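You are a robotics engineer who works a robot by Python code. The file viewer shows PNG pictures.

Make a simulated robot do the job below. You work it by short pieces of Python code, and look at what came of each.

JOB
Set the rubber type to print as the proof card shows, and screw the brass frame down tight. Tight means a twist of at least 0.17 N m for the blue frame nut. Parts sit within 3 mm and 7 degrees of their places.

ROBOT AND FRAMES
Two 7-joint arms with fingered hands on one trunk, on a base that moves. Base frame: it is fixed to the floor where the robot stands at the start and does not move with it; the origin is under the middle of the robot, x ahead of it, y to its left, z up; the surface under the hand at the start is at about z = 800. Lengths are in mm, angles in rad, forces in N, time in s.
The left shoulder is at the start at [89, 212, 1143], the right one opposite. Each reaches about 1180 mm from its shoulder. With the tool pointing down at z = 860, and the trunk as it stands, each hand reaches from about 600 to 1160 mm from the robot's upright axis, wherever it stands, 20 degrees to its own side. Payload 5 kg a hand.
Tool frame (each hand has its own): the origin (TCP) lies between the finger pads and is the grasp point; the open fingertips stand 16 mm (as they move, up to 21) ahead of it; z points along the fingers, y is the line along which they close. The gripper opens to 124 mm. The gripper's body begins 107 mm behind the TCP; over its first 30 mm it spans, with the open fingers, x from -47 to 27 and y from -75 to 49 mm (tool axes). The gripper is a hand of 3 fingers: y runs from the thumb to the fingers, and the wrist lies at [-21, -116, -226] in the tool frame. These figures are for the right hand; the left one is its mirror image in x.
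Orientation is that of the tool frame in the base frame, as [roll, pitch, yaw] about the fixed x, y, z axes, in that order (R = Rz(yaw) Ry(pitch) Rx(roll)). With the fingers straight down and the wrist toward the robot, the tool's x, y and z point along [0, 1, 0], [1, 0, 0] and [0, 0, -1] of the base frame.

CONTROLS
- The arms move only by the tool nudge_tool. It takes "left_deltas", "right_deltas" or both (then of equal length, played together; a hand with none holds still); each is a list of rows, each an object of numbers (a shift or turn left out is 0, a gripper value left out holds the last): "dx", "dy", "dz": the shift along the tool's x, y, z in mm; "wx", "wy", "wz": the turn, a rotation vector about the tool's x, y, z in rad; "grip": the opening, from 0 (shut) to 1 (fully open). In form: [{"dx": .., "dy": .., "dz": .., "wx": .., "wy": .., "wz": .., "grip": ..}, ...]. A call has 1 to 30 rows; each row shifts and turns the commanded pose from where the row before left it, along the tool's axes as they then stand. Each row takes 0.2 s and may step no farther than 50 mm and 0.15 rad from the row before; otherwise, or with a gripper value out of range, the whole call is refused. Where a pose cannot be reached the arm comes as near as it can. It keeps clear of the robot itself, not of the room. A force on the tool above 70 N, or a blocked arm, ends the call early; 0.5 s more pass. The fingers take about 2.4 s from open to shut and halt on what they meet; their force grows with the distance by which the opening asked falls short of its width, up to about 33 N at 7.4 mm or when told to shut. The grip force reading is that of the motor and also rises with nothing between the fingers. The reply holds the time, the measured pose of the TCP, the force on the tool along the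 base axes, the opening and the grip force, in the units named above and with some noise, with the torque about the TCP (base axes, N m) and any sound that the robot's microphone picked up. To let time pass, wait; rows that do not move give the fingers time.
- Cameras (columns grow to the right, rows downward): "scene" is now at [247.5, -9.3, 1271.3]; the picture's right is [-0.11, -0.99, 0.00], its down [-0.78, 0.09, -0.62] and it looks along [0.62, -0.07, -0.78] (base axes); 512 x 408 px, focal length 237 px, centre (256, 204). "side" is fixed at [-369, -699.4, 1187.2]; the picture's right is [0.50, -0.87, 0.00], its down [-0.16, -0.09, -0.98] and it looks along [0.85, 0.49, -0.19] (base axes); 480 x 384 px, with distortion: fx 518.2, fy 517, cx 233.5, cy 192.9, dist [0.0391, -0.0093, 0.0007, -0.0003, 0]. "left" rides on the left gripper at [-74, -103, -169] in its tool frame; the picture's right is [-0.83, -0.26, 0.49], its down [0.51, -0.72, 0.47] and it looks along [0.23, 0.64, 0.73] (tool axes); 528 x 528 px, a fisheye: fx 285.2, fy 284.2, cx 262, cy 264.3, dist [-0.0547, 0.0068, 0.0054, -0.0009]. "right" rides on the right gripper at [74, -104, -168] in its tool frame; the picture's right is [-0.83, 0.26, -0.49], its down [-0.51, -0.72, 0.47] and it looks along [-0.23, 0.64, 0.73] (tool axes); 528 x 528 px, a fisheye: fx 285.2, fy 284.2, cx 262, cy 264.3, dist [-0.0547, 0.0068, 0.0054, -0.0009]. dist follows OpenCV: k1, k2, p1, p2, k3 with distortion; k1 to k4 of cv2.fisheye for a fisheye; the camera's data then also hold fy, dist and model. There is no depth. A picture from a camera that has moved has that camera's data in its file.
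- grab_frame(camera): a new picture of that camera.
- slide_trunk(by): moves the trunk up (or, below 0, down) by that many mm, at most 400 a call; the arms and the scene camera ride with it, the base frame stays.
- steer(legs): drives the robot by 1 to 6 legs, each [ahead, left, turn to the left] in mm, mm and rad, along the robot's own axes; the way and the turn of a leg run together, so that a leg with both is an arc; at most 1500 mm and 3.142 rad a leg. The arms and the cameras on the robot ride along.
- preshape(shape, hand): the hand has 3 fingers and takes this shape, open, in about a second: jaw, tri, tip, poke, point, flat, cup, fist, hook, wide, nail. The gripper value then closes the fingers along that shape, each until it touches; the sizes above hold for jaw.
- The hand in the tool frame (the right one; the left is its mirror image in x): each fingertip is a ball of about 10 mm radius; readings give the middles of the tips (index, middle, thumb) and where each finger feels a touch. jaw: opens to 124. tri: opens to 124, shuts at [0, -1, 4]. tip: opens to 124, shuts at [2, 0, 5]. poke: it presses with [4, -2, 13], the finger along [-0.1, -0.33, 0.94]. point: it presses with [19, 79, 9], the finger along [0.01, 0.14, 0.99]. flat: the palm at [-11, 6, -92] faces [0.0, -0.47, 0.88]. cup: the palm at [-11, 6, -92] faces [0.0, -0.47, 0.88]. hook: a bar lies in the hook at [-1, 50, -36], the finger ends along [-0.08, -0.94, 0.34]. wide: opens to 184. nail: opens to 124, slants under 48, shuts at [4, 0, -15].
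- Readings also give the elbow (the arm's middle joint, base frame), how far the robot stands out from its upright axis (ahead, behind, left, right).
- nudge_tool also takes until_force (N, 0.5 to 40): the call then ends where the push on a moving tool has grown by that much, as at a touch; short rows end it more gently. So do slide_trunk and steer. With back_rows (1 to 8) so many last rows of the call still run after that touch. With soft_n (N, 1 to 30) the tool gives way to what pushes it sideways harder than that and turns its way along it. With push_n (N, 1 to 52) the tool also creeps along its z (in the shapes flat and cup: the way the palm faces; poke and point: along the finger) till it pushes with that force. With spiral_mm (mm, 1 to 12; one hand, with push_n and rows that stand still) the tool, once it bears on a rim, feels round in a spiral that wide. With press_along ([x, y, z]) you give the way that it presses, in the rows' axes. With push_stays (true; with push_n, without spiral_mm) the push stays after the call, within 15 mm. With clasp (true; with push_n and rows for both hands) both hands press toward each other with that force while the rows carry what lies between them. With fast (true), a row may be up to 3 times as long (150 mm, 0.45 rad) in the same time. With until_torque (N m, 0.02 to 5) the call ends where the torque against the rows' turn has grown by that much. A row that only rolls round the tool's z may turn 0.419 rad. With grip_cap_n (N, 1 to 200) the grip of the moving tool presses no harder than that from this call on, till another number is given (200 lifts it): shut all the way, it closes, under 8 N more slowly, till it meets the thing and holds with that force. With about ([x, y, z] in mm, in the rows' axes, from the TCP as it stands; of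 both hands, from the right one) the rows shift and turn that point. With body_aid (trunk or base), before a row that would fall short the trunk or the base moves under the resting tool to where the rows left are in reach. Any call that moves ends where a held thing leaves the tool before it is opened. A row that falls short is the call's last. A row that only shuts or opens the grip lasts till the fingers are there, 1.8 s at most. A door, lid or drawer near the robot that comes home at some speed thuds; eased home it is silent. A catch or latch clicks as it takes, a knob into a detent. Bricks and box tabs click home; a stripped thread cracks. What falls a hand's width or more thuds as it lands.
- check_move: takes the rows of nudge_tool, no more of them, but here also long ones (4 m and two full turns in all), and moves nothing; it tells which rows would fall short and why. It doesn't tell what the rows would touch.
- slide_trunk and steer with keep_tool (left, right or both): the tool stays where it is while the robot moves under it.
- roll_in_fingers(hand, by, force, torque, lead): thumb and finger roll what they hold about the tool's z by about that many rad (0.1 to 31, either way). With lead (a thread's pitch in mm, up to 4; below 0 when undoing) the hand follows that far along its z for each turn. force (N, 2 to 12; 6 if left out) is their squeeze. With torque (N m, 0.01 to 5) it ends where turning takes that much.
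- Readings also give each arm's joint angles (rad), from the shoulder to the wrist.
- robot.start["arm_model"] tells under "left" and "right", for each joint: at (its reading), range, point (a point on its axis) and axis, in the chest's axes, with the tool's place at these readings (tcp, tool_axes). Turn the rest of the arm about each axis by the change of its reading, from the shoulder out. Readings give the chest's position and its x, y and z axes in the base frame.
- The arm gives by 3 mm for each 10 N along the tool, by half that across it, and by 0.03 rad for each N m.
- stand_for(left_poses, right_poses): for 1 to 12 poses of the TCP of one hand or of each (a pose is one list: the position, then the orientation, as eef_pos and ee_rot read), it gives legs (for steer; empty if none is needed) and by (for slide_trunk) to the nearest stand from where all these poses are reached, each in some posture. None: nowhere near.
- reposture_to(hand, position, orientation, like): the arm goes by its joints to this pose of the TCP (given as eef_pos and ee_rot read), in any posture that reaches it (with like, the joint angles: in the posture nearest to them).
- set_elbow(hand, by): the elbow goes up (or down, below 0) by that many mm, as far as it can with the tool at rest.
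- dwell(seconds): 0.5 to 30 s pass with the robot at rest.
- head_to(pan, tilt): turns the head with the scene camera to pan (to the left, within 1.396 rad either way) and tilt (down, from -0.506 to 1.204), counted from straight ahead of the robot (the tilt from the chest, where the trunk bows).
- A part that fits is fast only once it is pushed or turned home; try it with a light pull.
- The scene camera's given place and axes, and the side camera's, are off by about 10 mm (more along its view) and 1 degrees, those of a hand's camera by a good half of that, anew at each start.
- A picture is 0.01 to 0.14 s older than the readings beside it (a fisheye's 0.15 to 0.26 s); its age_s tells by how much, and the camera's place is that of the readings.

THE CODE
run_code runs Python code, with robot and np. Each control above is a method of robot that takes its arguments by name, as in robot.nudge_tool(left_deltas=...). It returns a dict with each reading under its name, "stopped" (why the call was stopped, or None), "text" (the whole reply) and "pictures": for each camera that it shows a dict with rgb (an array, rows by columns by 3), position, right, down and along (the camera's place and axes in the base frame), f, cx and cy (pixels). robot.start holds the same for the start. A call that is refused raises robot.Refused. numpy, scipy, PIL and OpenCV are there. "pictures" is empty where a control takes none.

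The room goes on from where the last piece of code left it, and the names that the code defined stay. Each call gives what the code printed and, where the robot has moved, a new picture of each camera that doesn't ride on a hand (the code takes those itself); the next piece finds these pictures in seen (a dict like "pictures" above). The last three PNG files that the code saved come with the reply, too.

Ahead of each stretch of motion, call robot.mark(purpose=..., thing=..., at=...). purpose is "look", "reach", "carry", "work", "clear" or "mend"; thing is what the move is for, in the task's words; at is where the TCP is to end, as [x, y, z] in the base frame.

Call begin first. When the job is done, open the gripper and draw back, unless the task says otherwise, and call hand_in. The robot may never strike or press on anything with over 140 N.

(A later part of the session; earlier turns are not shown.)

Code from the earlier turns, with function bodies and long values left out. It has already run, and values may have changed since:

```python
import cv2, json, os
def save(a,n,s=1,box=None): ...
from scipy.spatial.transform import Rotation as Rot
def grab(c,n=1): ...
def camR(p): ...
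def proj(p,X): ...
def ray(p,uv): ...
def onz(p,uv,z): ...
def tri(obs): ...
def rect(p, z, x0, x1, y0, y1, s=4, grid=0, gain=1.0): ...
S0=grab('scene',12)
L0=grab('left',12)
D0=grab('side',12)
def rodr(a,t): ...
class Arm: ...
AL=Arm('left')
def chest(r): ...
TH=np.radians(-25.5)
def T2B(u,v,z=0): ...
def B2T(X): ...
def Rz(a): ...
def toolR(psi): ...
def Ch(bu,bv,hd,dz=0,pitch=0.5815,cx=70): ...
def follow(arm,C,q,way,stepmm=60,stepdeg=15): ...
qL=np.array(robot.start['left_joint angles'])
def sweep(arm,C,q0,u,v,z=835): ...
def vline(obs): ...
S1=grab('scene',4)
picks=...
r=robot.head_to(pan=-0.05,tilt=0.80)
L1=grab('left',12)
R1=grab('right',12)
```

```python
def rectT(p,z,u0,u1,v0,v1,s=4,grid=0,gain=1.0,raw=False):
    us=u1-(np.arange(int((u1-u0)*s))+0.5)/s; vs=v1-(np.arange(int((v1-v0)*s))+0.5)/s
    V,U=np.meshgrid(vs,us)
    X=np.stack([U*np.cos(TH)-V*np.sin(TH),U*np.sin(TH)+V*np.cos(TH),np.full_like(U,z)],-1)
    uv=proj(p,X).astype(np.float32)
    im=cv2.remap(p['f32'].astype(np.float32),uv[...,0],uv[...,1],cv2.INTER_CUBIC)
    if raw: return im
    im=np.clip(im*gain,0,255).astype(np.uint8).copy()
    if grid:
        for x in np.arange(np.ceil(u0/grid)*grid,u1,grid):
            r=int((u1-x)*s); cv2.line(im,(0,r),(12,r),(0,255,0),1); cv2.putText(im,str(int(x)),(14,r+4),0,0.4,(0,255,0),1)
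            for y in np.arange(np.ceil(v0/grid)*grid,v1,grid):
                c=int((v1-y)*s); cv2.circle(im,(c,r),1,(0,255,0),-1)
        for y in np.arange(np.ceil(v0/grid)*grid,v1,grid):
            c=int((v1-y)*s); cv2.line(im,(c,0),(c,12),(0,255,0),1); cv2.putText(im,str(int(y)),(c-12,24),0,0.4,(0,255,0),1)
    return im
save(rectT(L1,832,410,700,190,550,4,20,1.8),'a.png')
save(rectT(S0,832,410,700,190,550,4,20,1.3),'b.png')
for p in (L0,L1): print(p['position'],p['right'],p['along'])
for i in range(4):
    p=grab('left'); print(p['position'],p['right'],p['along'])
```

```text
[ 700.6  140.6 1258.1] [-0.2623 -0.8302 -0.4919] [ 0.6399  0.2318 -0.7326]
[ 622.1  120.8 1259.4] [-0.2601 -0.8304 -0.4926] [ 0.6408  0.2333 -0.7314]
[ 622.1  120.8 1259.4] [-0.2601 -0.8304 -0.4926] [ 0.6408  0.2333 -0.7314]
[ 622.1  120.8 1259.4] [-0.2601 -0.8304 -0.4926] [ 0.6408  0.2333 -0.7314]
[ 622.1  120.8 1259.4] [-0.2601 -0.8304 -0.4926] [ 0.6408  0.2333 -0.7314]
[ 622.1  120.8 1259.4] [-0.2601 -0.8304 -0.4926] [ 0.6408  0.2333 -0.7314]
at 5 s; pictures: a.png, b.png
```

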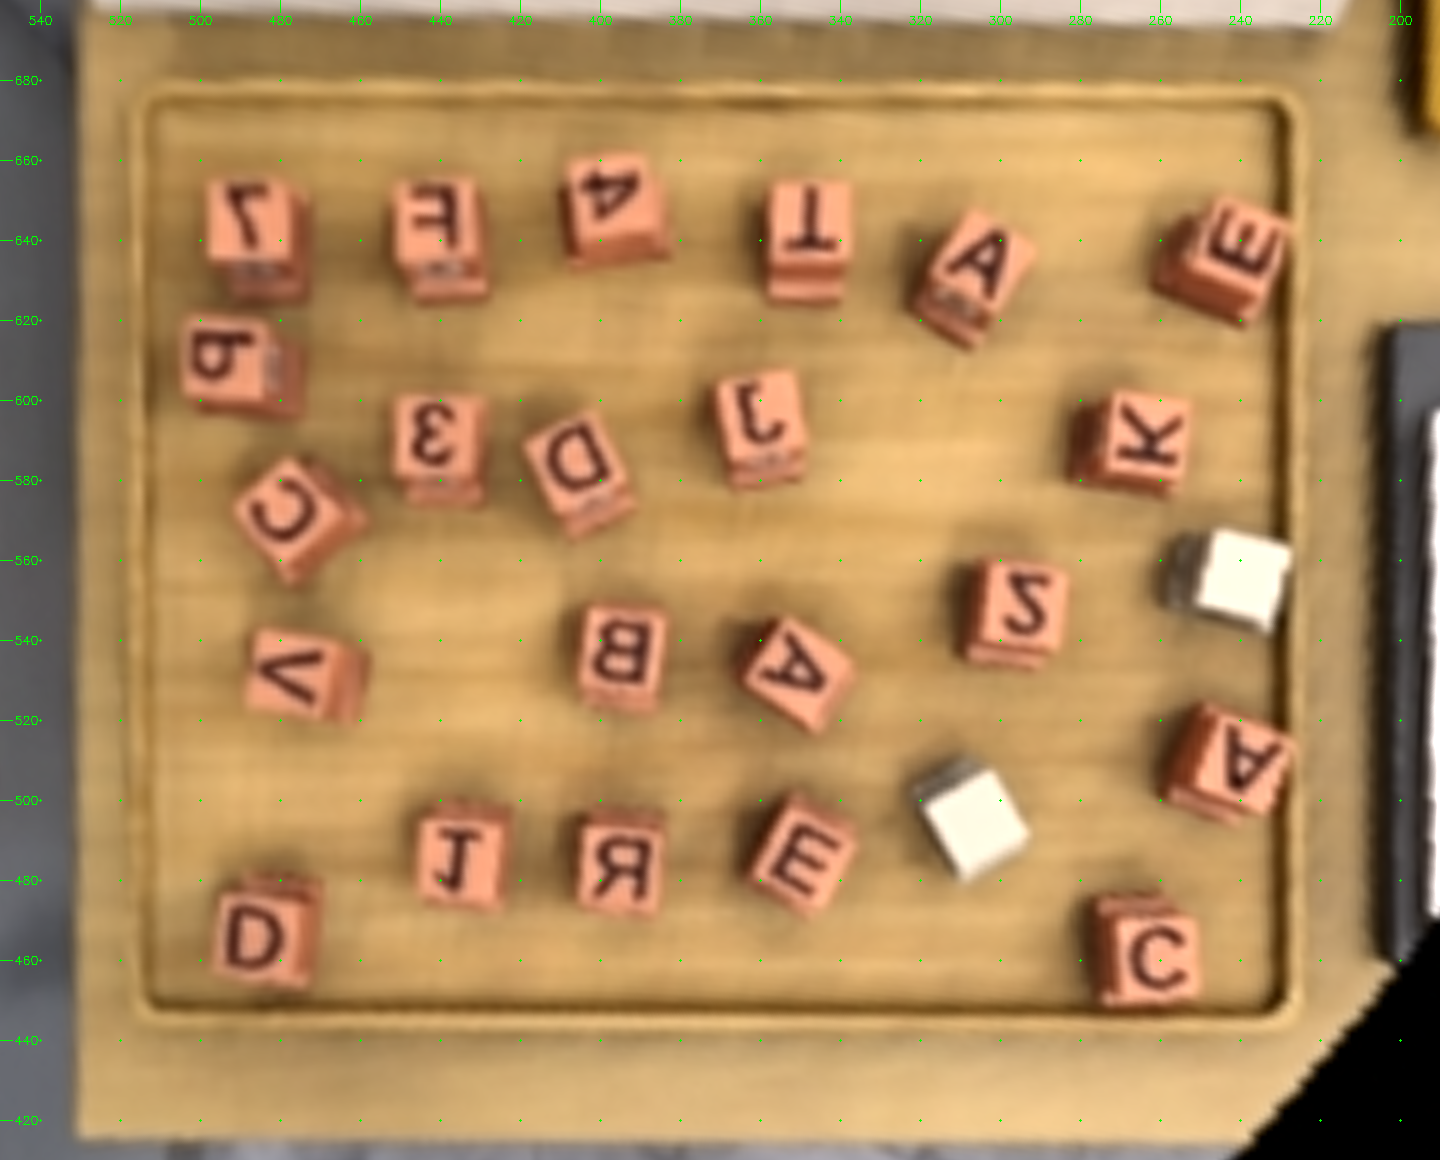

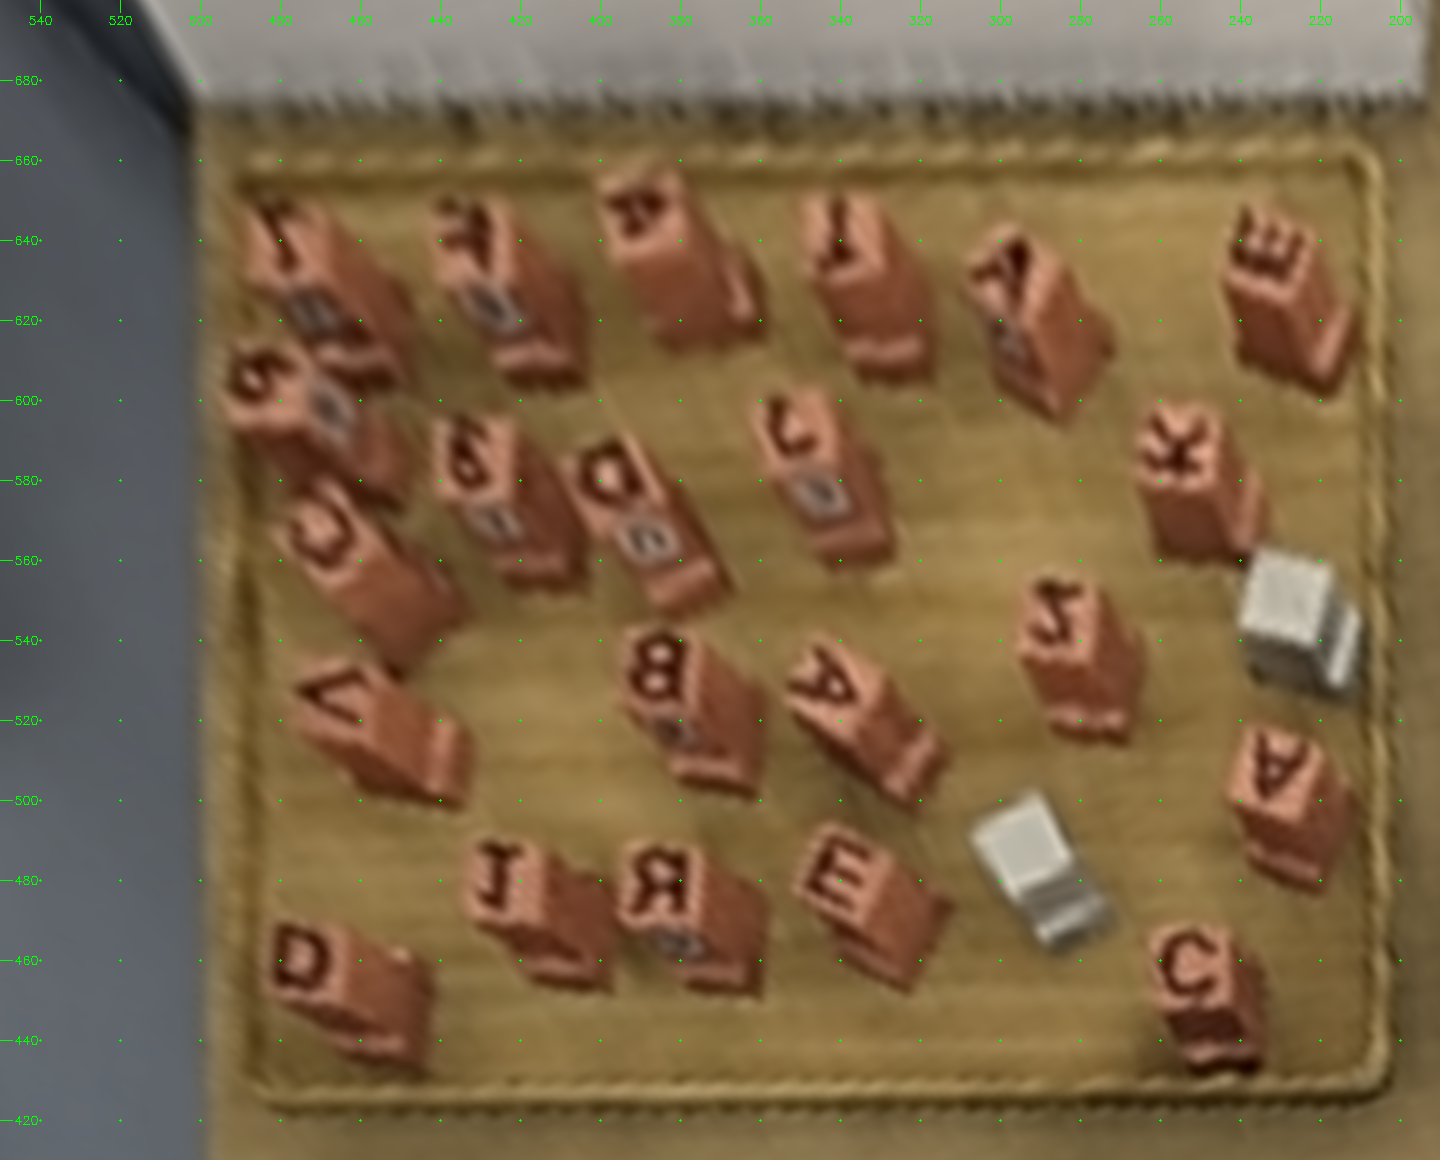

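```python
def Rof(r,h='left'): return Rot.from_euler('xyz',r[h+'_ee_rot']).as_matrix()
def Pof(r,h='left'): return np.array(r[h+'_eef_pos'],float)
def psi_of(R): 
    return np.degrees(np.arctan2(R[1,1],R[0,1])-TH)
def rows_between(poses):
    rows=[]
    for (p0,Ra),(p1,Rb) in zip(poses[:-1],poses[1:]):
        d=Ra.T@(p1-p0); w=Rot.from_matrix(Ra.T@Rb).as_rotvec()
        rows.append(dict(dx=float(d[0]),dy=float(d[1]),dz=float(d[2]),wx=float(w[0]),wy=float(w[1]),wz=float(w[2])))
    return rows
def W(u,v,z,psi): return (T2B(u,v,z),toolR(psi))
robot.mark(purpose='reach',thing='rubber type',at=[725,195,1089])
r=robot.preshape(shape='tip',hand='left'); ST=r
print(r['text'])
cur=(Pof(r),Rof(r))
def chk(way,n=3):
    ps=[cur]; w0=np.r_[B2T(cur[0]),psi_of(cur[1])]
    for w in way:
        w=np.array(w,float)
        for k in range(1,n+1): ps.append(W(*(w0+(w-w0)*k/n)))
        w0=w
    return robot.check_move(left_deltas=rows_between(ps))['text']
for nm,u,v,a in [('D2',465,486,-184),('E2',484,349,-210),('A3',509,238,-200),('P',609,494,88),('place180',529,53,-180)]:
    print(nm,chk([(529,53,870,0),(u,v,870,a),(u,v,825,a),(529,53,870,0)]))
L2=grab('left',6); S3=grab('scene',6)
save(L2['rgb'],'a.png',2); save(S3['rgb'],'b.png',5,(60,0,220,130))
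```

```text
t: 6.2
left_eef_pos: [724.6, 195.5, 1089.5]
left_ee_rot: [-3.141, 0.0, 1.571]
left_contact_force: [0.2, 0.2, 0.6]
left_torque: [0.02, 0.0, 0.01]
left_finger_gap: 116.1
left_finger_force: 0.1
left_shape: tip
left_fingertips: [[-0.1, 70.8, 3.3], [12.7, -4.6, -54.3], [0.9, -72.0, 1.7]]
left_joint angles: [1.733, 0.599, -0.557, 1.812, 0.792, -1.895, 0.63]
left_elbow: [393.3, 444.6, 1006.3]
right_eef_pos: [606.5, -389.3, 1051.5]
right_ee_rot: [-3.141, -0.001, 1.571]
right_contact_force: [-0.1, 0.6, 0.5]
right_torque: [-0.01, -0.03, -0.01]
right_finger_gap: 123.7
right_finger_force: 0.1
right_shape: jaw
right_fingertips: [[9.5, 71.7, 4.3], [-16.6, 72.2, 5.7], [0.5, -71.8, 2.1]]
right_joint angles: [1.536, 1.127, -0.489, 2.077, -2.011, 1.651, -2.478]
right_elbow: [209.6, -654.0, 1042.5]
trunk travel left (down, up): [-335.0, 229.0]
robot x, y, heading: [-76.6, -19.0, 0.003]
stands out: [887.0, 288.0, 561.0, 732.0]
chest position: [-6.5, -19.9, 1153.1]
chest axes: [[0.8357, 0.0001, -0.5492], [-0.0002, 1.0, 0.0], [0.5492, 0.0001, 0.8357]]
head pan, tilt: [-0.049, 0.799]
D2 every row is in reach
left fingertips at the last pose, as now bent (base frame): [[566.0, -211.0, 867.0], [503.0, -167.0, 926.0], [436.0, -150.0, 868.0]]
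E2 every row is in reach
left fingertips at the last pose, as now bent (base frame): [[566.0, -211.0, 867.0], [503.0, -167.0, 927.0], [437.0, -150.0, 868.0]]
A3 every row is in reach
left fingertips at the last pose, as now bent (base frame): [[566.0, -211.0, 867.0], [503.0, -167.0, 927.0], [436.0, -150.0, 868.0]]
P every row is in reach
left fingertips at the last pose, as now bent (base frame): [[566.0, -211.0, 867.0], [504.0, -167.0, 927.0], [437.0, -150.0, 868.0]]
place180 every row is in reach
left fingertips at the last pose, as now bent (base frame): [[566.0, -211.0, 867.0], [503.0, -167.0, 927.0], [437.0, -150.0, 868.0]]
at 15 s; pictures: scene, side, a.png, b.png
```

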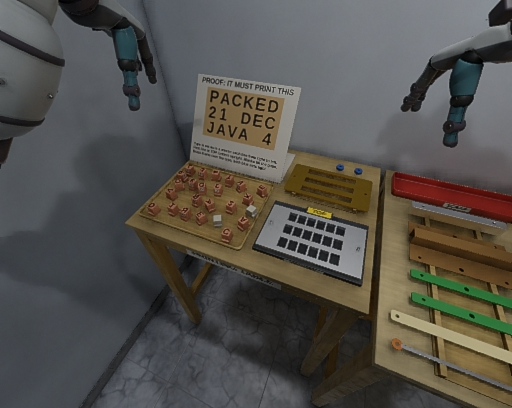

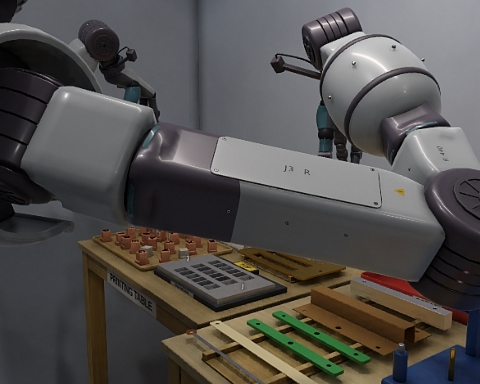

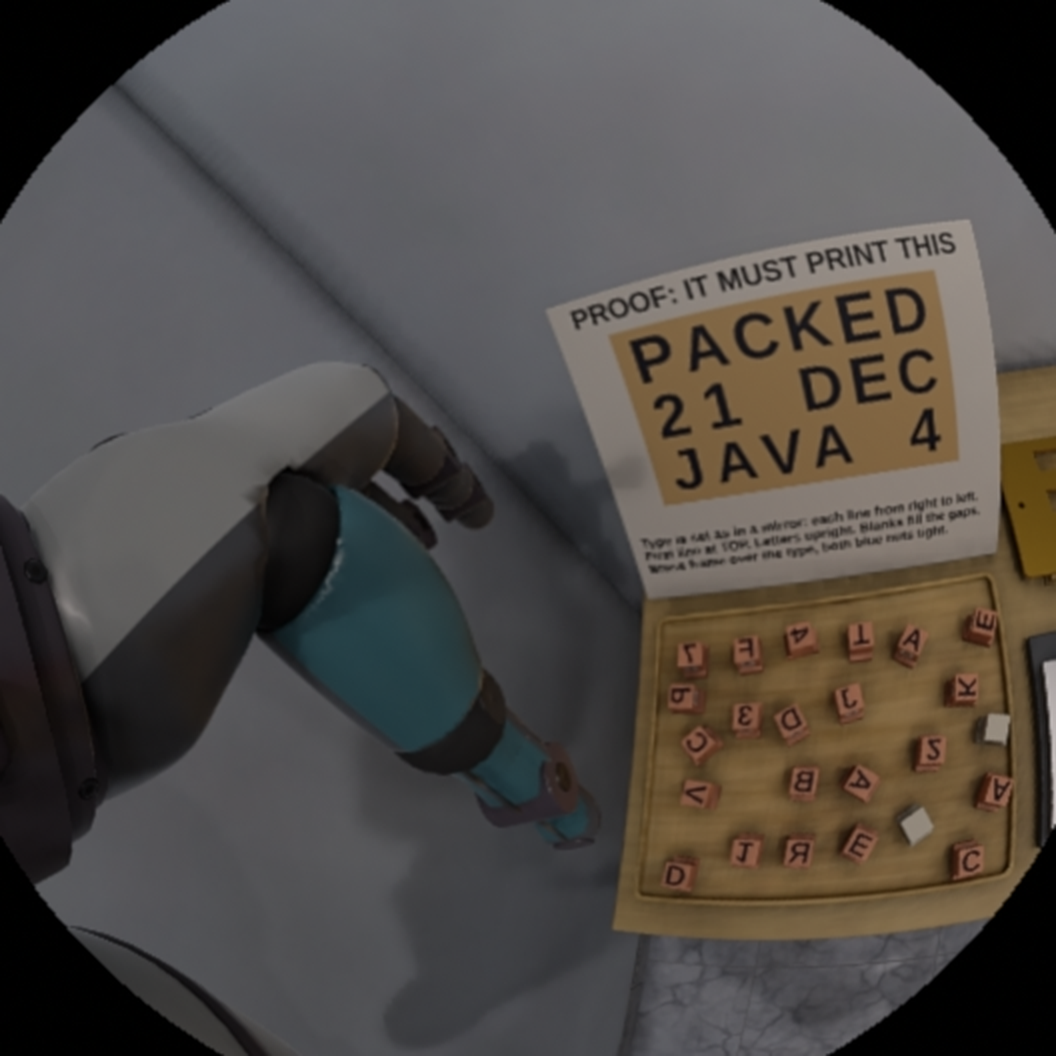

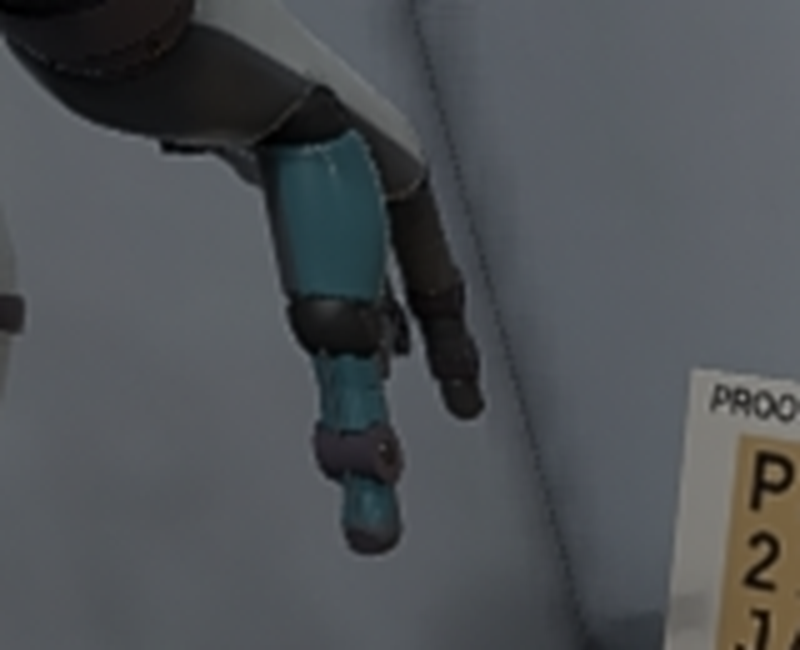

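```python
from scipy.ndimage import gaussian_filter1d
CMD=np.r_[B2T([725.2,195.1,1089.4]),25.5]   # commanded pose of the left TCP: u,v,z,psi
GRIP=1.0
LOG=[]
def plan(way,vmax=42.,wmax=8.0,blend=18.,start=None):
    pts=[np.array(CMD if start is None else start,float)]+[np.array(w,float) for w in way]
    # cost of each leg in rows
    dense=[pts[0]]
    for a,b in zip(pts[:-1],pts[1:]):
        c=max(np.linalg.norm(b[:3]-a[:3])/vmax,abs(b[3]-a[3])/wmax)
        n=max(int(np.ceil(c*40)),1)
        dense+= [a+(b-a)*k/n for k in range(1,n+1)]
    dense=np.array(dense)
    sg=blend/vmax*40/1.5
    pad=int(3*sg)+1
    d=np.vstack([np.repeat(dense[:1],pad,0),dense,np.repeat(dense[-1:],pad,0)])
    if sg>0: d=gaussian_filter1d(d,sg,axis=0,mode='nearest',truncate=3)
    d[0]=pts[0]; d[-1]=pts[-1]
    n=max(int(np.ceil((len(d)-1)/40)),1)
    idx=np.linspace(0,len(d)-1,n+1)
    return np.array([[np.interp(i,np.arange(len(d)),d[:,j]) for j in range(4)] for i in idx])
def brief(r):
    p=B2T(Pof(r)); R=Rof(r)
    ps=psi_of(R); ps=CMD[3]+(ps-CMD[3]+180)%360-180
    return 't %.1f meas %s psi %.1f tilt %s | cmd %s | F %s gap %.1f gf %.1f elbow %s stop %s'%(r['t'],p.round(1),ps,(B2T(R[:,2])[:2]*57.3).round(1),CMD.round(1),B2T(r['left_contact_force']).round(1),r['left_finger_gap'],r['left_finger_force'],B2T(r['left_elbow']).round(),r['stopped'])
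KNOWN=set(robot.start.keys())
def extra(r):
    return {k:v for k,v in r.items() if k not in KNOWN}
def run(path,grips=None,**kw):
    global CMD,ST,GRIP
    rows=rows_between([W(*w) for w in path])
    if grips is not None:
        for i,g in grips.items(): rows[i]['grip']=float(g); GRIP=g
    k=0
    while k<len(rows):
        part=rows[k:k+30]
        r=robot.nudge_tool(left_deltas=part,**kw); ST=r; k+=len(part)
        CMD=np.array(path[k],float)
        if r['stopped']: break
    LOG.append((CMD.copy(),{k:v for k,v in r.items() if k!='pictures'}))
    print(brief(r),extra(r))
    return r
def go(way,grip=None,vmax=42.,wmax=8.0,blend=18.,**kw):
    path=plan(way,vmax,wmax,blend)
    return run(path,None if grip is None else {0:grip},**kw)
VIEWS=[]
def look(n=6):
    p=grab('left',n); p['cmd']=CMD.copy(); p['st']={k:v for k,v in ST.items() if k!='pictures'}; VIEWS.append(p); return p
L0['cmd']=np.r_[B2T([804.9,215.2,1089.5]),25.5]; L0['st']=robot.start
L1['cmd']=CMD.copy(); L1['st']=ST
VIEWS+= [L0,L1]
robot.mark(purpose='reach',thing='rubber type K',at=list(T2B(591,262,830)))
r=go([(580,375,985,-35)],grip=0.27)
p=look(); save(p['rgb'],'a.png',2)
r=go([(591,262,885,-95)])
print(r['text'])
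p=look(); save(p['rgb'],'b.png',2)
```

```text
t 18.3 meas [580.8 376.7 985.4] psi -35.0 tilt [0.  0.2] | cmd [580. 375. 985. -35.] | F [0.  0.1 0.5] gap 32.5 gf 0.0 elbow [150. 558. 955.] stop None {"left joints allow a turn about the tool's z of": [2.793, -3.316]}
t 20.7 meas [592.  262.6 884.7] psi -95.2 tilt [ 0.1 -0. ] | cmd [591. 262. 885. -95.] | F [-0.3 -0.5  0.8] gap 32.6 gf 0.1 elbow [229. 488. 944.] stop None {"left joints allow a turn about the tool's z of": [2.094, -3.84]}
t: 20.7
left_eef_pos: [647.4, -17.8, 884.7]
left_ee_rot: [3.141, -0.002, -0.535]
left_contact_force: [-0.5, -0.3, 0.8]
left_torque: [-0.02, -0.02, 0.02]
left_finger_gap: 32.6
left_finger_force: 0.1
left_shape: tip
left_fingertips: [[-2.3, 27.3, 4.4], [12.1, -4.2, -57.2], [-0.2, -27.8, 4.5]]
left_joint angles: [1.642, 0.379, -0.833, 1.489, 1.634, -1.758, -1.105]
left_elbow: [416.4, 342.1, 943.7]
right_eef_pos: [606.4, -389.2, 1051.4]
right_ee_rot: [-3.141, -0.001, 1.571]
right_contact_force: [0.5, -0.2, 0.6]
right_torque: [0.01, 0.01, 0.0]
right_finger_gap: 123.7
right_finger_force: 0.2
right_shape: jaw
right_fingertips: [[9.5, 71.7, 4.3], [-16.6, 72.2, 5.7], [0.5, -71.8, 2.1]]
right_joint angles: [1.534, 1.127, -0.489, 2.077, -2.011, 1.649, -2.478]
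right_elbow: [210.9, -655.5, 1040.2]
left joints allow a turn about the tool's z of: [2.094, -3.84]
trunk travel left (down, up): [-335.0, 229.0]
robot x, y, heading: [-76.7, -19.0, 0.003]
stands out: [867.0, 288.0, 459.0, 732.0]
chest position: [-8.2, -20.2, 1154.2]
chest axes: [[0.8362, 0.0001, -0.5485], [-0.0002, 1.0, -0.0001], [0.5485, 0.0002, 0.8362]]
head pan, tilt: [-0.049, 0.799]
at 21 s; pictures: scene, side, a.png, b.png
```

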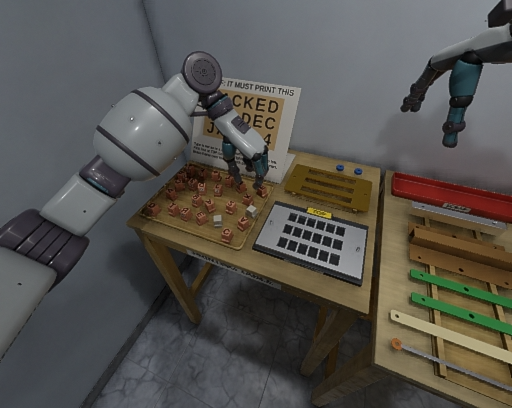

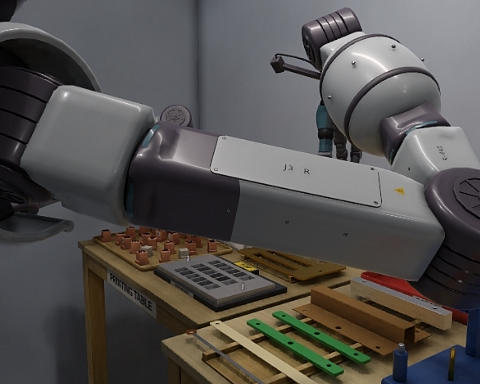

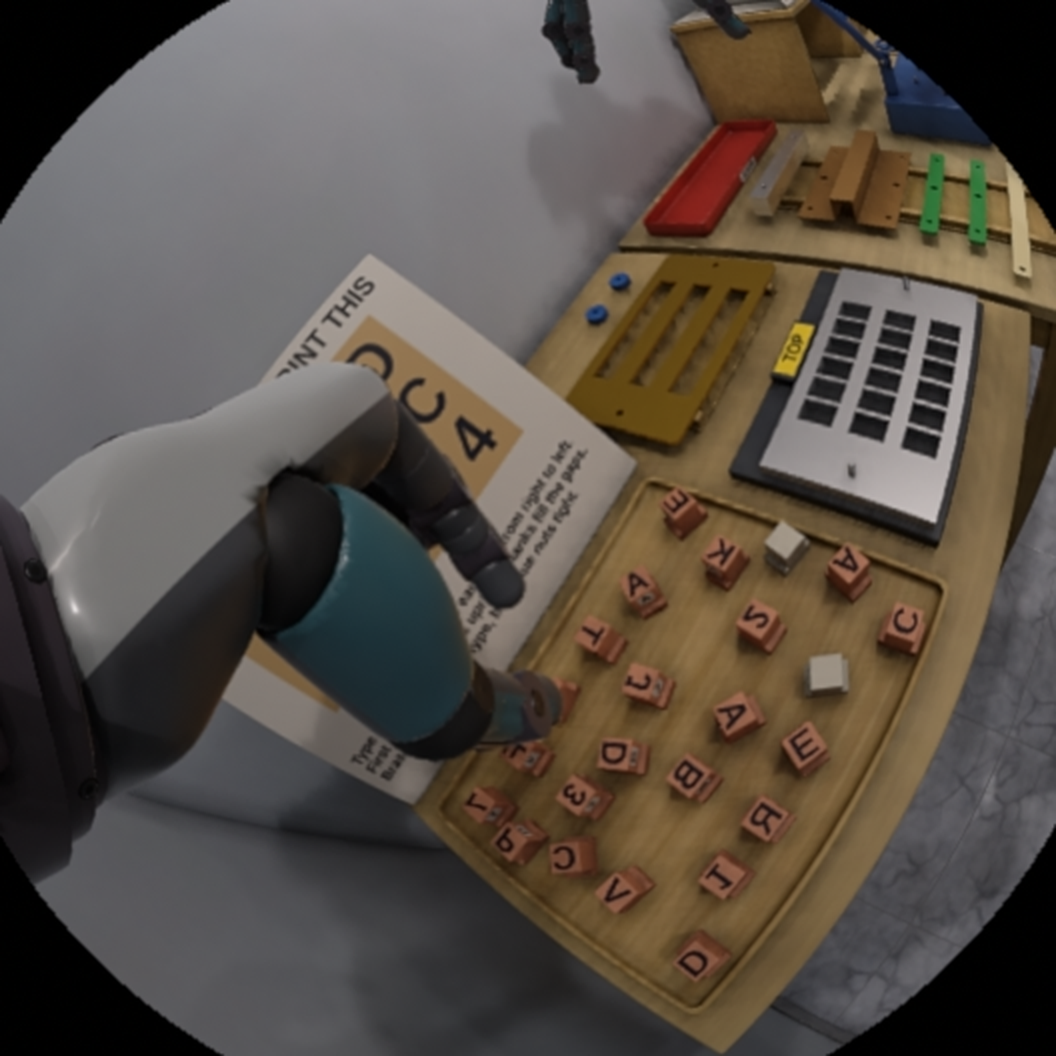

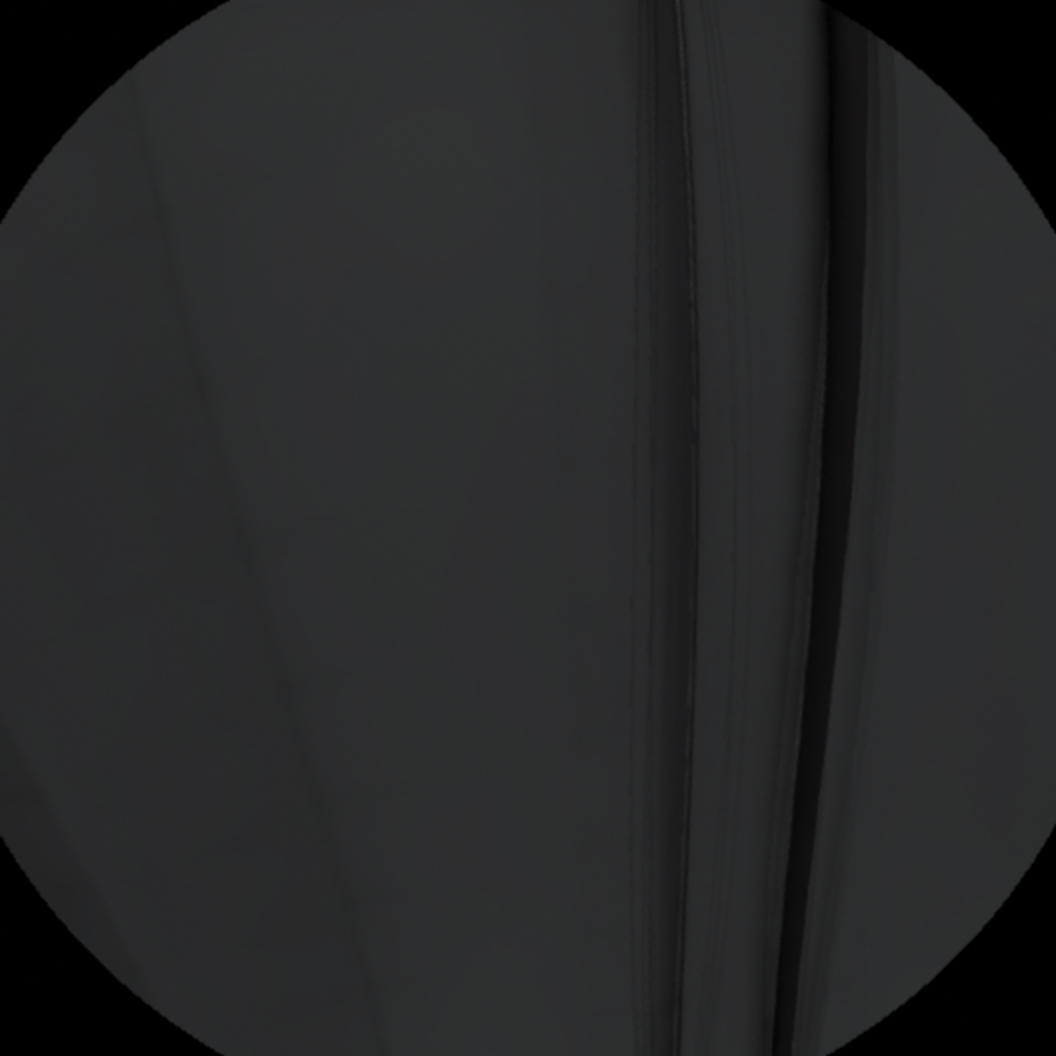

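```python
VIEWS.pop()
V2=VIEWS[2]
PC={'7':(645,487,0),'F':(645,441,0),'4':(652,397,-85),'T':(645,347,180),'A1':(635,305,-30),'E1':(639,238,-110),'P':(611,494,88),'3':(591,441,0),'D1':(586,407,28),'J':(597,361,10),'K':(592,263,-95),
'C1':(573,479,42),'V':(532,478,-96),'B':(537,394,-4),'A2':(531,350,-125),'2':(550,294,-184),'b1':(555,239,-100),'A3':(510,238,-200),'b2':(494,306,28),'E2':(484,349,-210),'R':(482,395,0),'1':(484,435,-183),'D2':(465,486,-184),'C2':(460,261,-177)}
def patch(p,u,v,z,a,hw,s=4,hh=None):
    # picture up = direction a (deg, table frame)
    hh=hh or hw
    g=(np.arange(int(2*hw*s))+0.5)/s-hw; gh=(np.arange(int(2*hh*s))+0.5)/s-hh
    Xr,Yd=np.meshgrid(g,gh); an=np.radians(a)+TH
    up=np.array([np.cos(an),np.sin(an),0]); rt=np.array([np.sin(an),-np.cos(an),0])
    X=T2B(u,v,z)+Xr[...,None]*rt-Yd[...,None]*up
    uv=proj(p,X).astype(np.float32)
    return cv2.remap(p['f32'].astype(np.float32),uv[...,0],uv[...,1],cv2.INTER_CUBIC)
def subpix(m):
    i,j=np.unravel_index(m.argmax(),m.shape); di=dj=0
    if 0<i<m.shape[0]-1: di=0.5*(m[i-1,j]-m[i+1,j])/(m[i-1,j]-2*m[i,j]+m[i+1,j])
    if 0<j<m.shape[1]-1: dj=0.5*(m[i,j-1]-m[i,j+1])/(m[i,j-1]-2*m[i,j]+m[i,j+1])
    return i+di,j+dj,m[i,j]
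def match(p,tpl,u,v,z,a,rng=10,s=4):
    hw=tpl.shape[1]/s/2; hh=tpl.shape[0]/s/2
    im=patch(p,u,v,z,a,hw+rng,s,hh+rng)[...,0]
    m=cv2.matchTemplate(im,tpl[...,0].astype(np.float32),cv2.TM_CCOEFF_NORMED)
    i,j,sc=subpix(m); dn=i/s-rng; rt=j/s-rng; an=np.radians(a)
    return u-dn*np.cos(an)+rt*np.sin(an), v-dn*np.sin(an)-rt*np.cos(an), sc
ZT=832
TPL={k:patch(L1,u,v,ZT,a,8.5) for k,(u,v,a) in PC.items() if k[0]!='b'}
for p in VIEWS:
    p['obs']={}
    out=[]
    for k,t in TPL.items():
        u,v,a=PC[k]
        uu,vv,sc=match(p,t,u,v,ZT,a,12)
        if sc>0.8: p['obs'][k]=proj(p,T2B(uu,vv,ZT))
        out.append('%s(%.1f,%.1f|%.2f)'%(k,uu-u,vv-v,sc))
    print(' '.join(out))
save(rectT(V2,832,410,700,190,550,4,20,1.4),'a.png')
save(V2['rgb'],'b.png',8,(210,250,310,390))
save(rectT(V2,820,420,880,-90,230,3,20,1.4),'c.png')
```

```text
7(-1.3,-0.6|0.98) F(-1.3,-0.4|0.98) 4(-1.4,-0.4|0.98) T(-1.7,-0.4|0.99) A1(-1.6,-0.4|0.98) E1(0.7,5.4|0.73) P(-1.2,-0.4|0.97) 3(-1.3,-0.4|0.97) D1(-1.4,-0.4|0.97) J(-1.5,-0.4|0.99) K(-1.7,-0.2|0.98) C1(-1.1,-0.4|0.98) V(-1.1,-0.4|0.98) B(-1.3,-0.3|0.98) A2(-1.3,-0.2|0.99) 2(-1.6,-0.2|0.98) A3(1.5,-12.8|0.97) E2(-1.3,-0.3|0.98) R(-1.3,-0.2|0.98) 1(-1.1,-0.3|0.99) D2(-1.0,-0.4|0.98) C2(6.8,0.1|0.33)
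7(-0.0,0.0|1.00) F(-0.0,-0.0|1.00) 4(-0.0,-0.0|1.00) T(0.0,-0.0|1.00) A1(-0.0,-0.0|1.00) E1(-0.0,0.0|1.00) P(-0.0,-0.0|1.00) 3(-0.0,-0.0|1.00) D1(0.0,-0.0|1.00) J(0.0,-0.0|1.00) K(0.0,-0.0|1.00) C1(-0.0,-0.0|1.00) V(-0.0,-0.0|1.00) B(0.0,-0.0|1.00) A2(0.0,-0.0|1.00) 2(0.0,-0.0|1.00) A3(-0.0,0.0|1.00) E2(-0.0,0.0|1.00) R(-0.0,-0.0|1.00) 1(-0.0,0.0|1.00) D2(-0.0,-0.0|1.00) C2(-0.0,-0.0|1.00)
7(-1.0,-5.7|0.98) F(-0.9,-5.2|0.73) 4(-5.9,6.0|0.49) T(-1.8,-4.7|0.99) A1(-1.8,-4.1|0.99) E1(-2.1,-3.7|0.97) P(-0.7,-5.6|0.98) 3(-0.8,-5.1|0.97) D1(-1.0,-4.8|0.98) J(-1.2,-4.6|0.98) K(-1.6,-3.8|0.99) C1(-0.5,-5.2|0.97) V(-0.3,-4.9|0.98) B(-0.6,-4.5|0.98) A2(-0.8,-4.0|0.98) 2(-1.1,-3.7|0.98) A3(-1.0,-3.0|0.97) E2(-0.5,-3.9|0.97) R(-0.3,-4.2|0.98) 1(-0.1,-4.4|0.99) D2(0.1,-4.7|0.98) C2(-0.6,-3.0|0.98)
at 21 s; pictures: a.png, b.png, c.png
```

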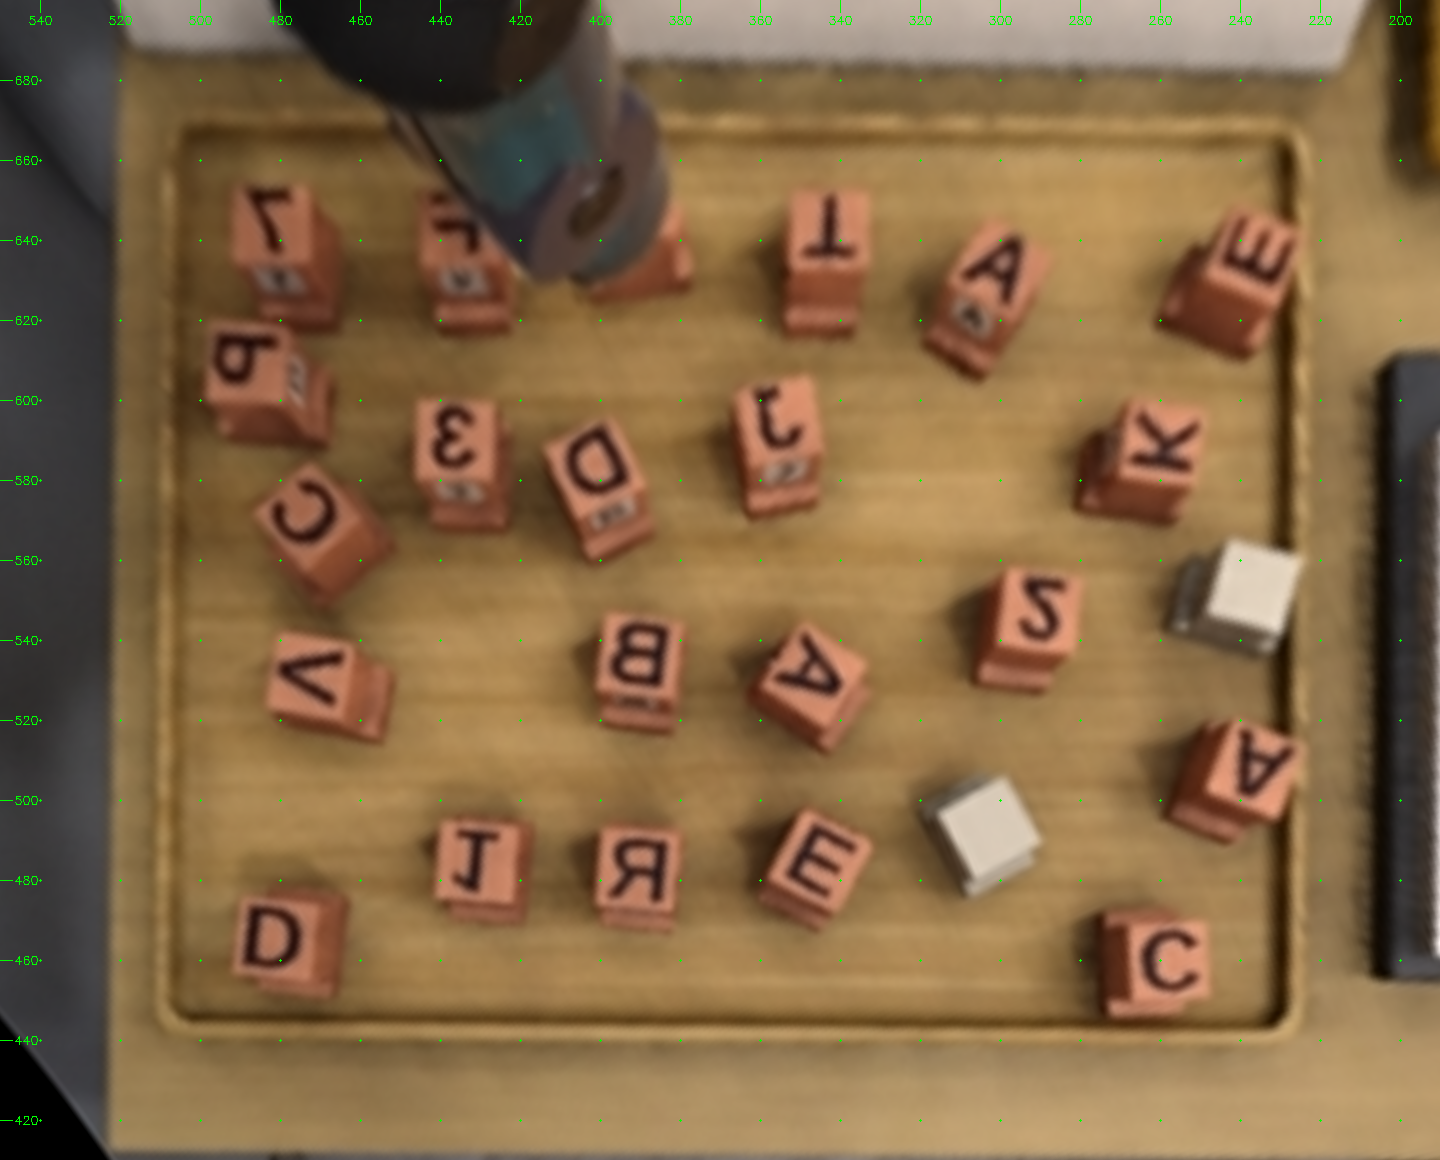

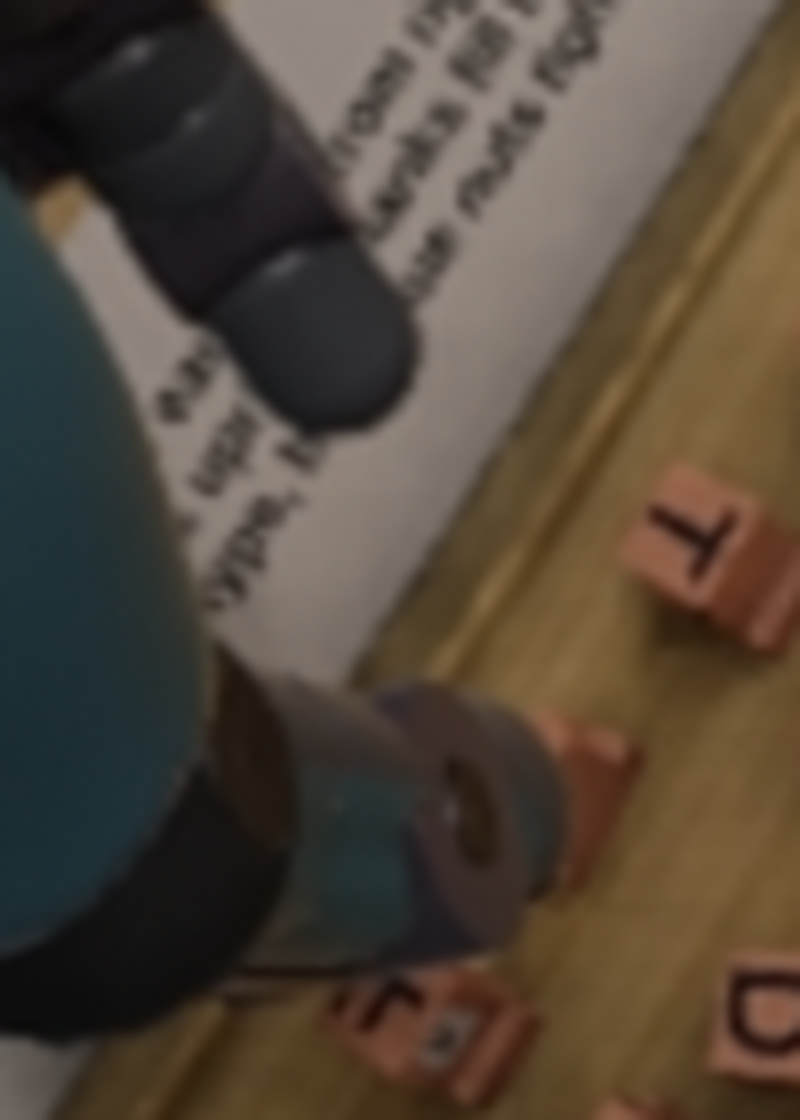

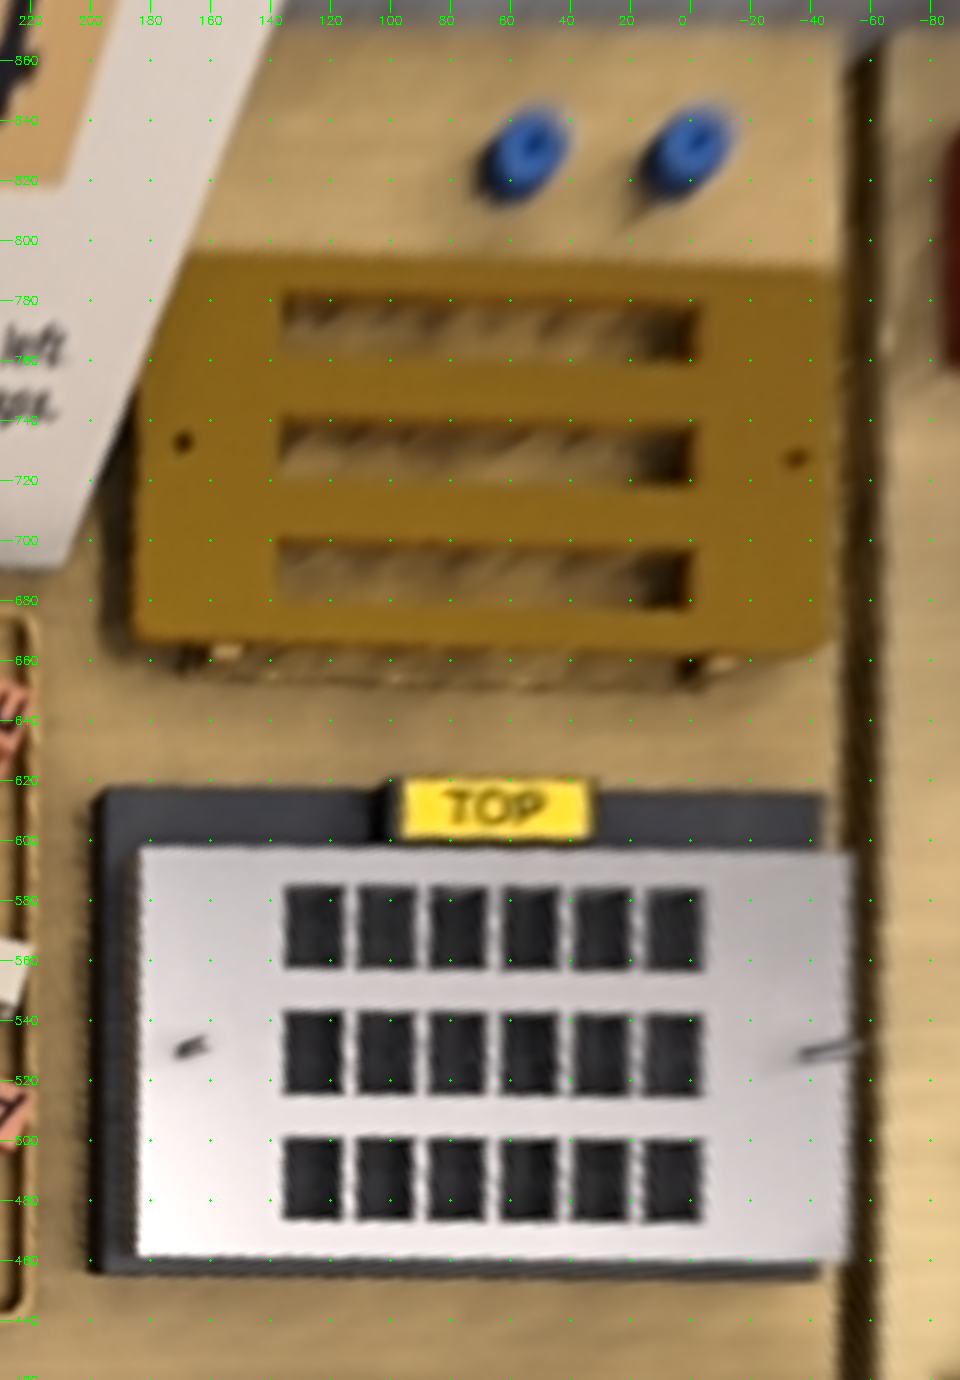

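```python
from scipy.optimize import least_squares
del L0['obs']['A3']
HE0_t=np.array([-74,-103.5,-169.]); 
# nominal mount from the reported camera poses
Rs=[];ts=[]
for p in VIEWS:
    pt,Rt=W(*p['cmd']); Rs.append(Rt.T@camR(p).T); ts.append(Rt.T@(p['position']-pt))
print(np.array(ts).round(1)); HE0_R=Rot.from_matrix(np.array(Rs)).mean().as_matrix(); HE0_t=np.mean(ts,0); print(HE0_R.T.round(4),HE0_t)
INTR={k:L1[k] for k in ('f','fy','cx','cy','dist','model')}
def mkcam(pt,Rt,he,base=None):
    Rc=Rt@HE0_R@Rot.from_rotvec(he[3:6]).as_matrix(); c=dict(base) if base else dict(INTR)
    c.update(position=pt+Rt@(HE0_t+he[:3]),right=Rc[:,0],down=Rc[:,1],along=Rc[:,2]); return c
def toolpose0(p):
    # mean of commanded and measured pose
    pc,Rc=W(*p['cmd']); pm,Rm=Pof(p['st']),Rof(p['st'])
    return (pc+pm)/2, Rot.from_matrix(np.array([Rc,Rm])).mean().as_matrix()
for p in VIEWS: p['tp']=toolpose0(p)
TIPOBS=[(np.array([-2.3,27.3,4.4]),np.array([251.4,293.3])),(np.array([-0.2,-27.8,4.5]),np.array([269.5,348.3]))]
names=list(TPL)
def solve(usetips=True,sig_tip=1.5):
    nv=len(VIEWS)
    def unpack(x): return x[:6],x[6:6+6*nv].reshape(nv,6),x[6+6*nv],x[7+6*nv:].reshape(-1,2)
    def res(x):
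        he,dv,zt,uv=unpack(x); out=[he[:3]/5,he[3:]/0.01,(dv[:,:3]/0.7).ravel(),(dv[:,3:]/0.002).ravel(),[(zt-832)/10]]
        Xs={k:T2B(*uv[i],zt) for i,k in enumerate(names)}
        for p,d in zip(VIEWS,dv):
            c=mkcam(p['tp'][0]+d[:3],Rot.from_rotvec(d[3:]).as_matrix()@p['tp'][1],he)
            ks=[k for k in p['obs'] if k in Xs]
            out.append(((proj(c,np.array([Xs[k] for k in ks]))-np.array([p['obs'][k] for k in ks]))/0.15).ravel())
        if usetips:
            c=mkcam(np.zeros(3),np.eye(3),he)
            for X,o in TIPOBS: out.append((proj(c,X)-o)/sig_tip)
        return np.concatenate(out)
    x0=np.r_[np.zeros(6+6*nv),832,np.array([PC[k][:2] for k in names]).ravel()]
    s=least_squares(res,x0,x_scale='jac'); cov=np.linalg.inv(s.jac.T@s.jac); sd=np.sqrt(np.diag(cov))
    he,dv,zt,uv=unpack(s.x); sh,_,sz,suv=unpack(sd)
    print('cost',2*s.cost,len(s.fun),'he',he[:3].round(2),np.degrees(he[3:]).round(2),'sd',sh[:3].round(2),np.degrees(sh[3:]).round(2),'zt',zt.round(1),sz.round(1),'K',uv[names.index('K')].round(1),suv[names.index('K')].round(1))
    c=mkcam(np.zeros(3),np.eye(3),he); print([ (proj(c,X)-o).round(1) for X,o in TIPOBS]); print(dv[:,:3].round(2),np.degrees(dv[:,3:]).round(2))
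    return he,dv,zt,uv
solve(False); he,dv,zt,uv=solve(True)
```

```text
[[ -74.6 -104.3 -168.6]
 [ -74.3 -103.1 -170. ]
 [ -74.5 -103.6 -168.2]]
[[-0.8299 -0.2616  0.4928]
 [ 0.507  -0.7224  0.4703]
 [ 0.233   0.6401  0.7321]] [ -74.45501684 -103.67679651 -168.93333333]
cost 9.562401727663728 147 he [-2.53 -3.65 -0.6 ] [-0.07 -0.16 -0.08] sd [1.43 1.49 4.52] [0.27 0.27 0.36] zt 829.5 5.1 K [588.9 259.3] [2.2 2.3]
[array([-2.8, -1.9]), array([-5.1,  3.9])]
[[-0.1  -0.16 -0.25]
 [ 0.11  0.07  0.3 ]
 [-0.01  0.09 -0.03]] [[ 0.01  0.   -0.07]
 [ 0.01 -0.05 -0.06]
 [ 0.03  0.03  0.14]]
cost 18.848433736910703 151 he [-1.43 -4.79 -4.12] [-0.05 -0.28 -0.16] sd [1.12 1.34 1.83] [0.25 0.22 0.3 ] zt 835.0 3.3 K [588.3 261.2] [2.  1.6]
[array([ 0.8, -1.9]), array([-1.5,  3.1])]
[[-0.04 -0.09 -0.25]
 [ 0.47  0.12  0.14]
 [-0.43 -0.03  0.1 ]] [[ 0.01 -0.   -0.06]
 [ 0.01 -0.08 -0.05]
 [ 0.06  0.05  0.14]]
at 21 s; pictures: none, as the robot has not moved
```

```python
HE=he.copy(); ZT=zt
for p,d in zip(VIEWS,dv):
    p['raw']=p.get('raw') or {k:p[k] for k in ('position','right','down','along')}
    p.update(mkcam(p['tp'][0]+d[:3],Rot.from_rotvec(d[3:]).as_matrix()@p['tp'][1],HE))
def crop(p,X,hw=22,s=12,gain=1.5,lines=None,c=None):
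    c=proj(p,X) if c is None else np.array(c,float)
    M=np.array([[s,0,(hw-c[0])*s],[0,s,(hw-c[1])*s]],float)
    im=cv2.warpAffine(p['f32'].astype(np.float32),M,(int(2*hw*s),int(2*hw*s)),flags=cv2.INTER_CUBIC)
    im=np.clip(im*gain,0,255).astype(np.uint8).copy()
    for ln in (lines or []):
        q=(proj(p,np.array(ln))-c+hw)*s
        cv2.polylines(im,[np.round(q*16).astype(np.int32)],False,(0,255,0),1,cv2.LINE_AA,4)
    return im
def piece_lines(c,R,w=18,d=18,H=28,fl=25,fh=5):
    # c: middle of the top face; R columns: letter-up, left, z
    def P(a,b,z): return c+R@np.array([a,b,z])
    L=[[P(d/2,w/2,0),P(d/2,-w/2,0),P(-d/2,-w/2,0),P(-d/2,w/2,0),P(d/2,w/2,0)]]
    for sb in (1,-1):
        b=sb*w/2
        L.append([P(d/2,b,0),P(d/2,b,fh-H),P(fl/2,b,fh-H),P(fl/2,b,-H),P(-fl/2,b,-H),P(-fl/2,b,fh-H),P(-d/2,b,fh-H),P(-d/2,b,0)])
    for sa in (1,-1):
        for z in (fh-H,-H): L.append([P(sa*fl/2,w/2,z),P(sa*fl/2,-w/2,z)])
    return L
POS={k:np.r_[uv[i],PC[k][2]] for i,k in enumerate(names)}
ims=[];ims2=[]
for k in ['K','E1','T','V']:
    u,v,a=POS[k]; c=T2B(u,v,ZT); R=Rz(np.radians(a)+TH)
    ims.append(crop(V2,c-[0,0,12],20,9)); ims2.append(crop(V2,c-[0,0,12],20,9,lines=piece_lines(c,R)))
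save(np.vstack([np.hstack(ims),np.hstack(ims2)]),'a.png')
save(D0['rgb'],'b.png',12,(125,235,225,285))
```

```text
at 21 s; pictures: a.png, b.png
```

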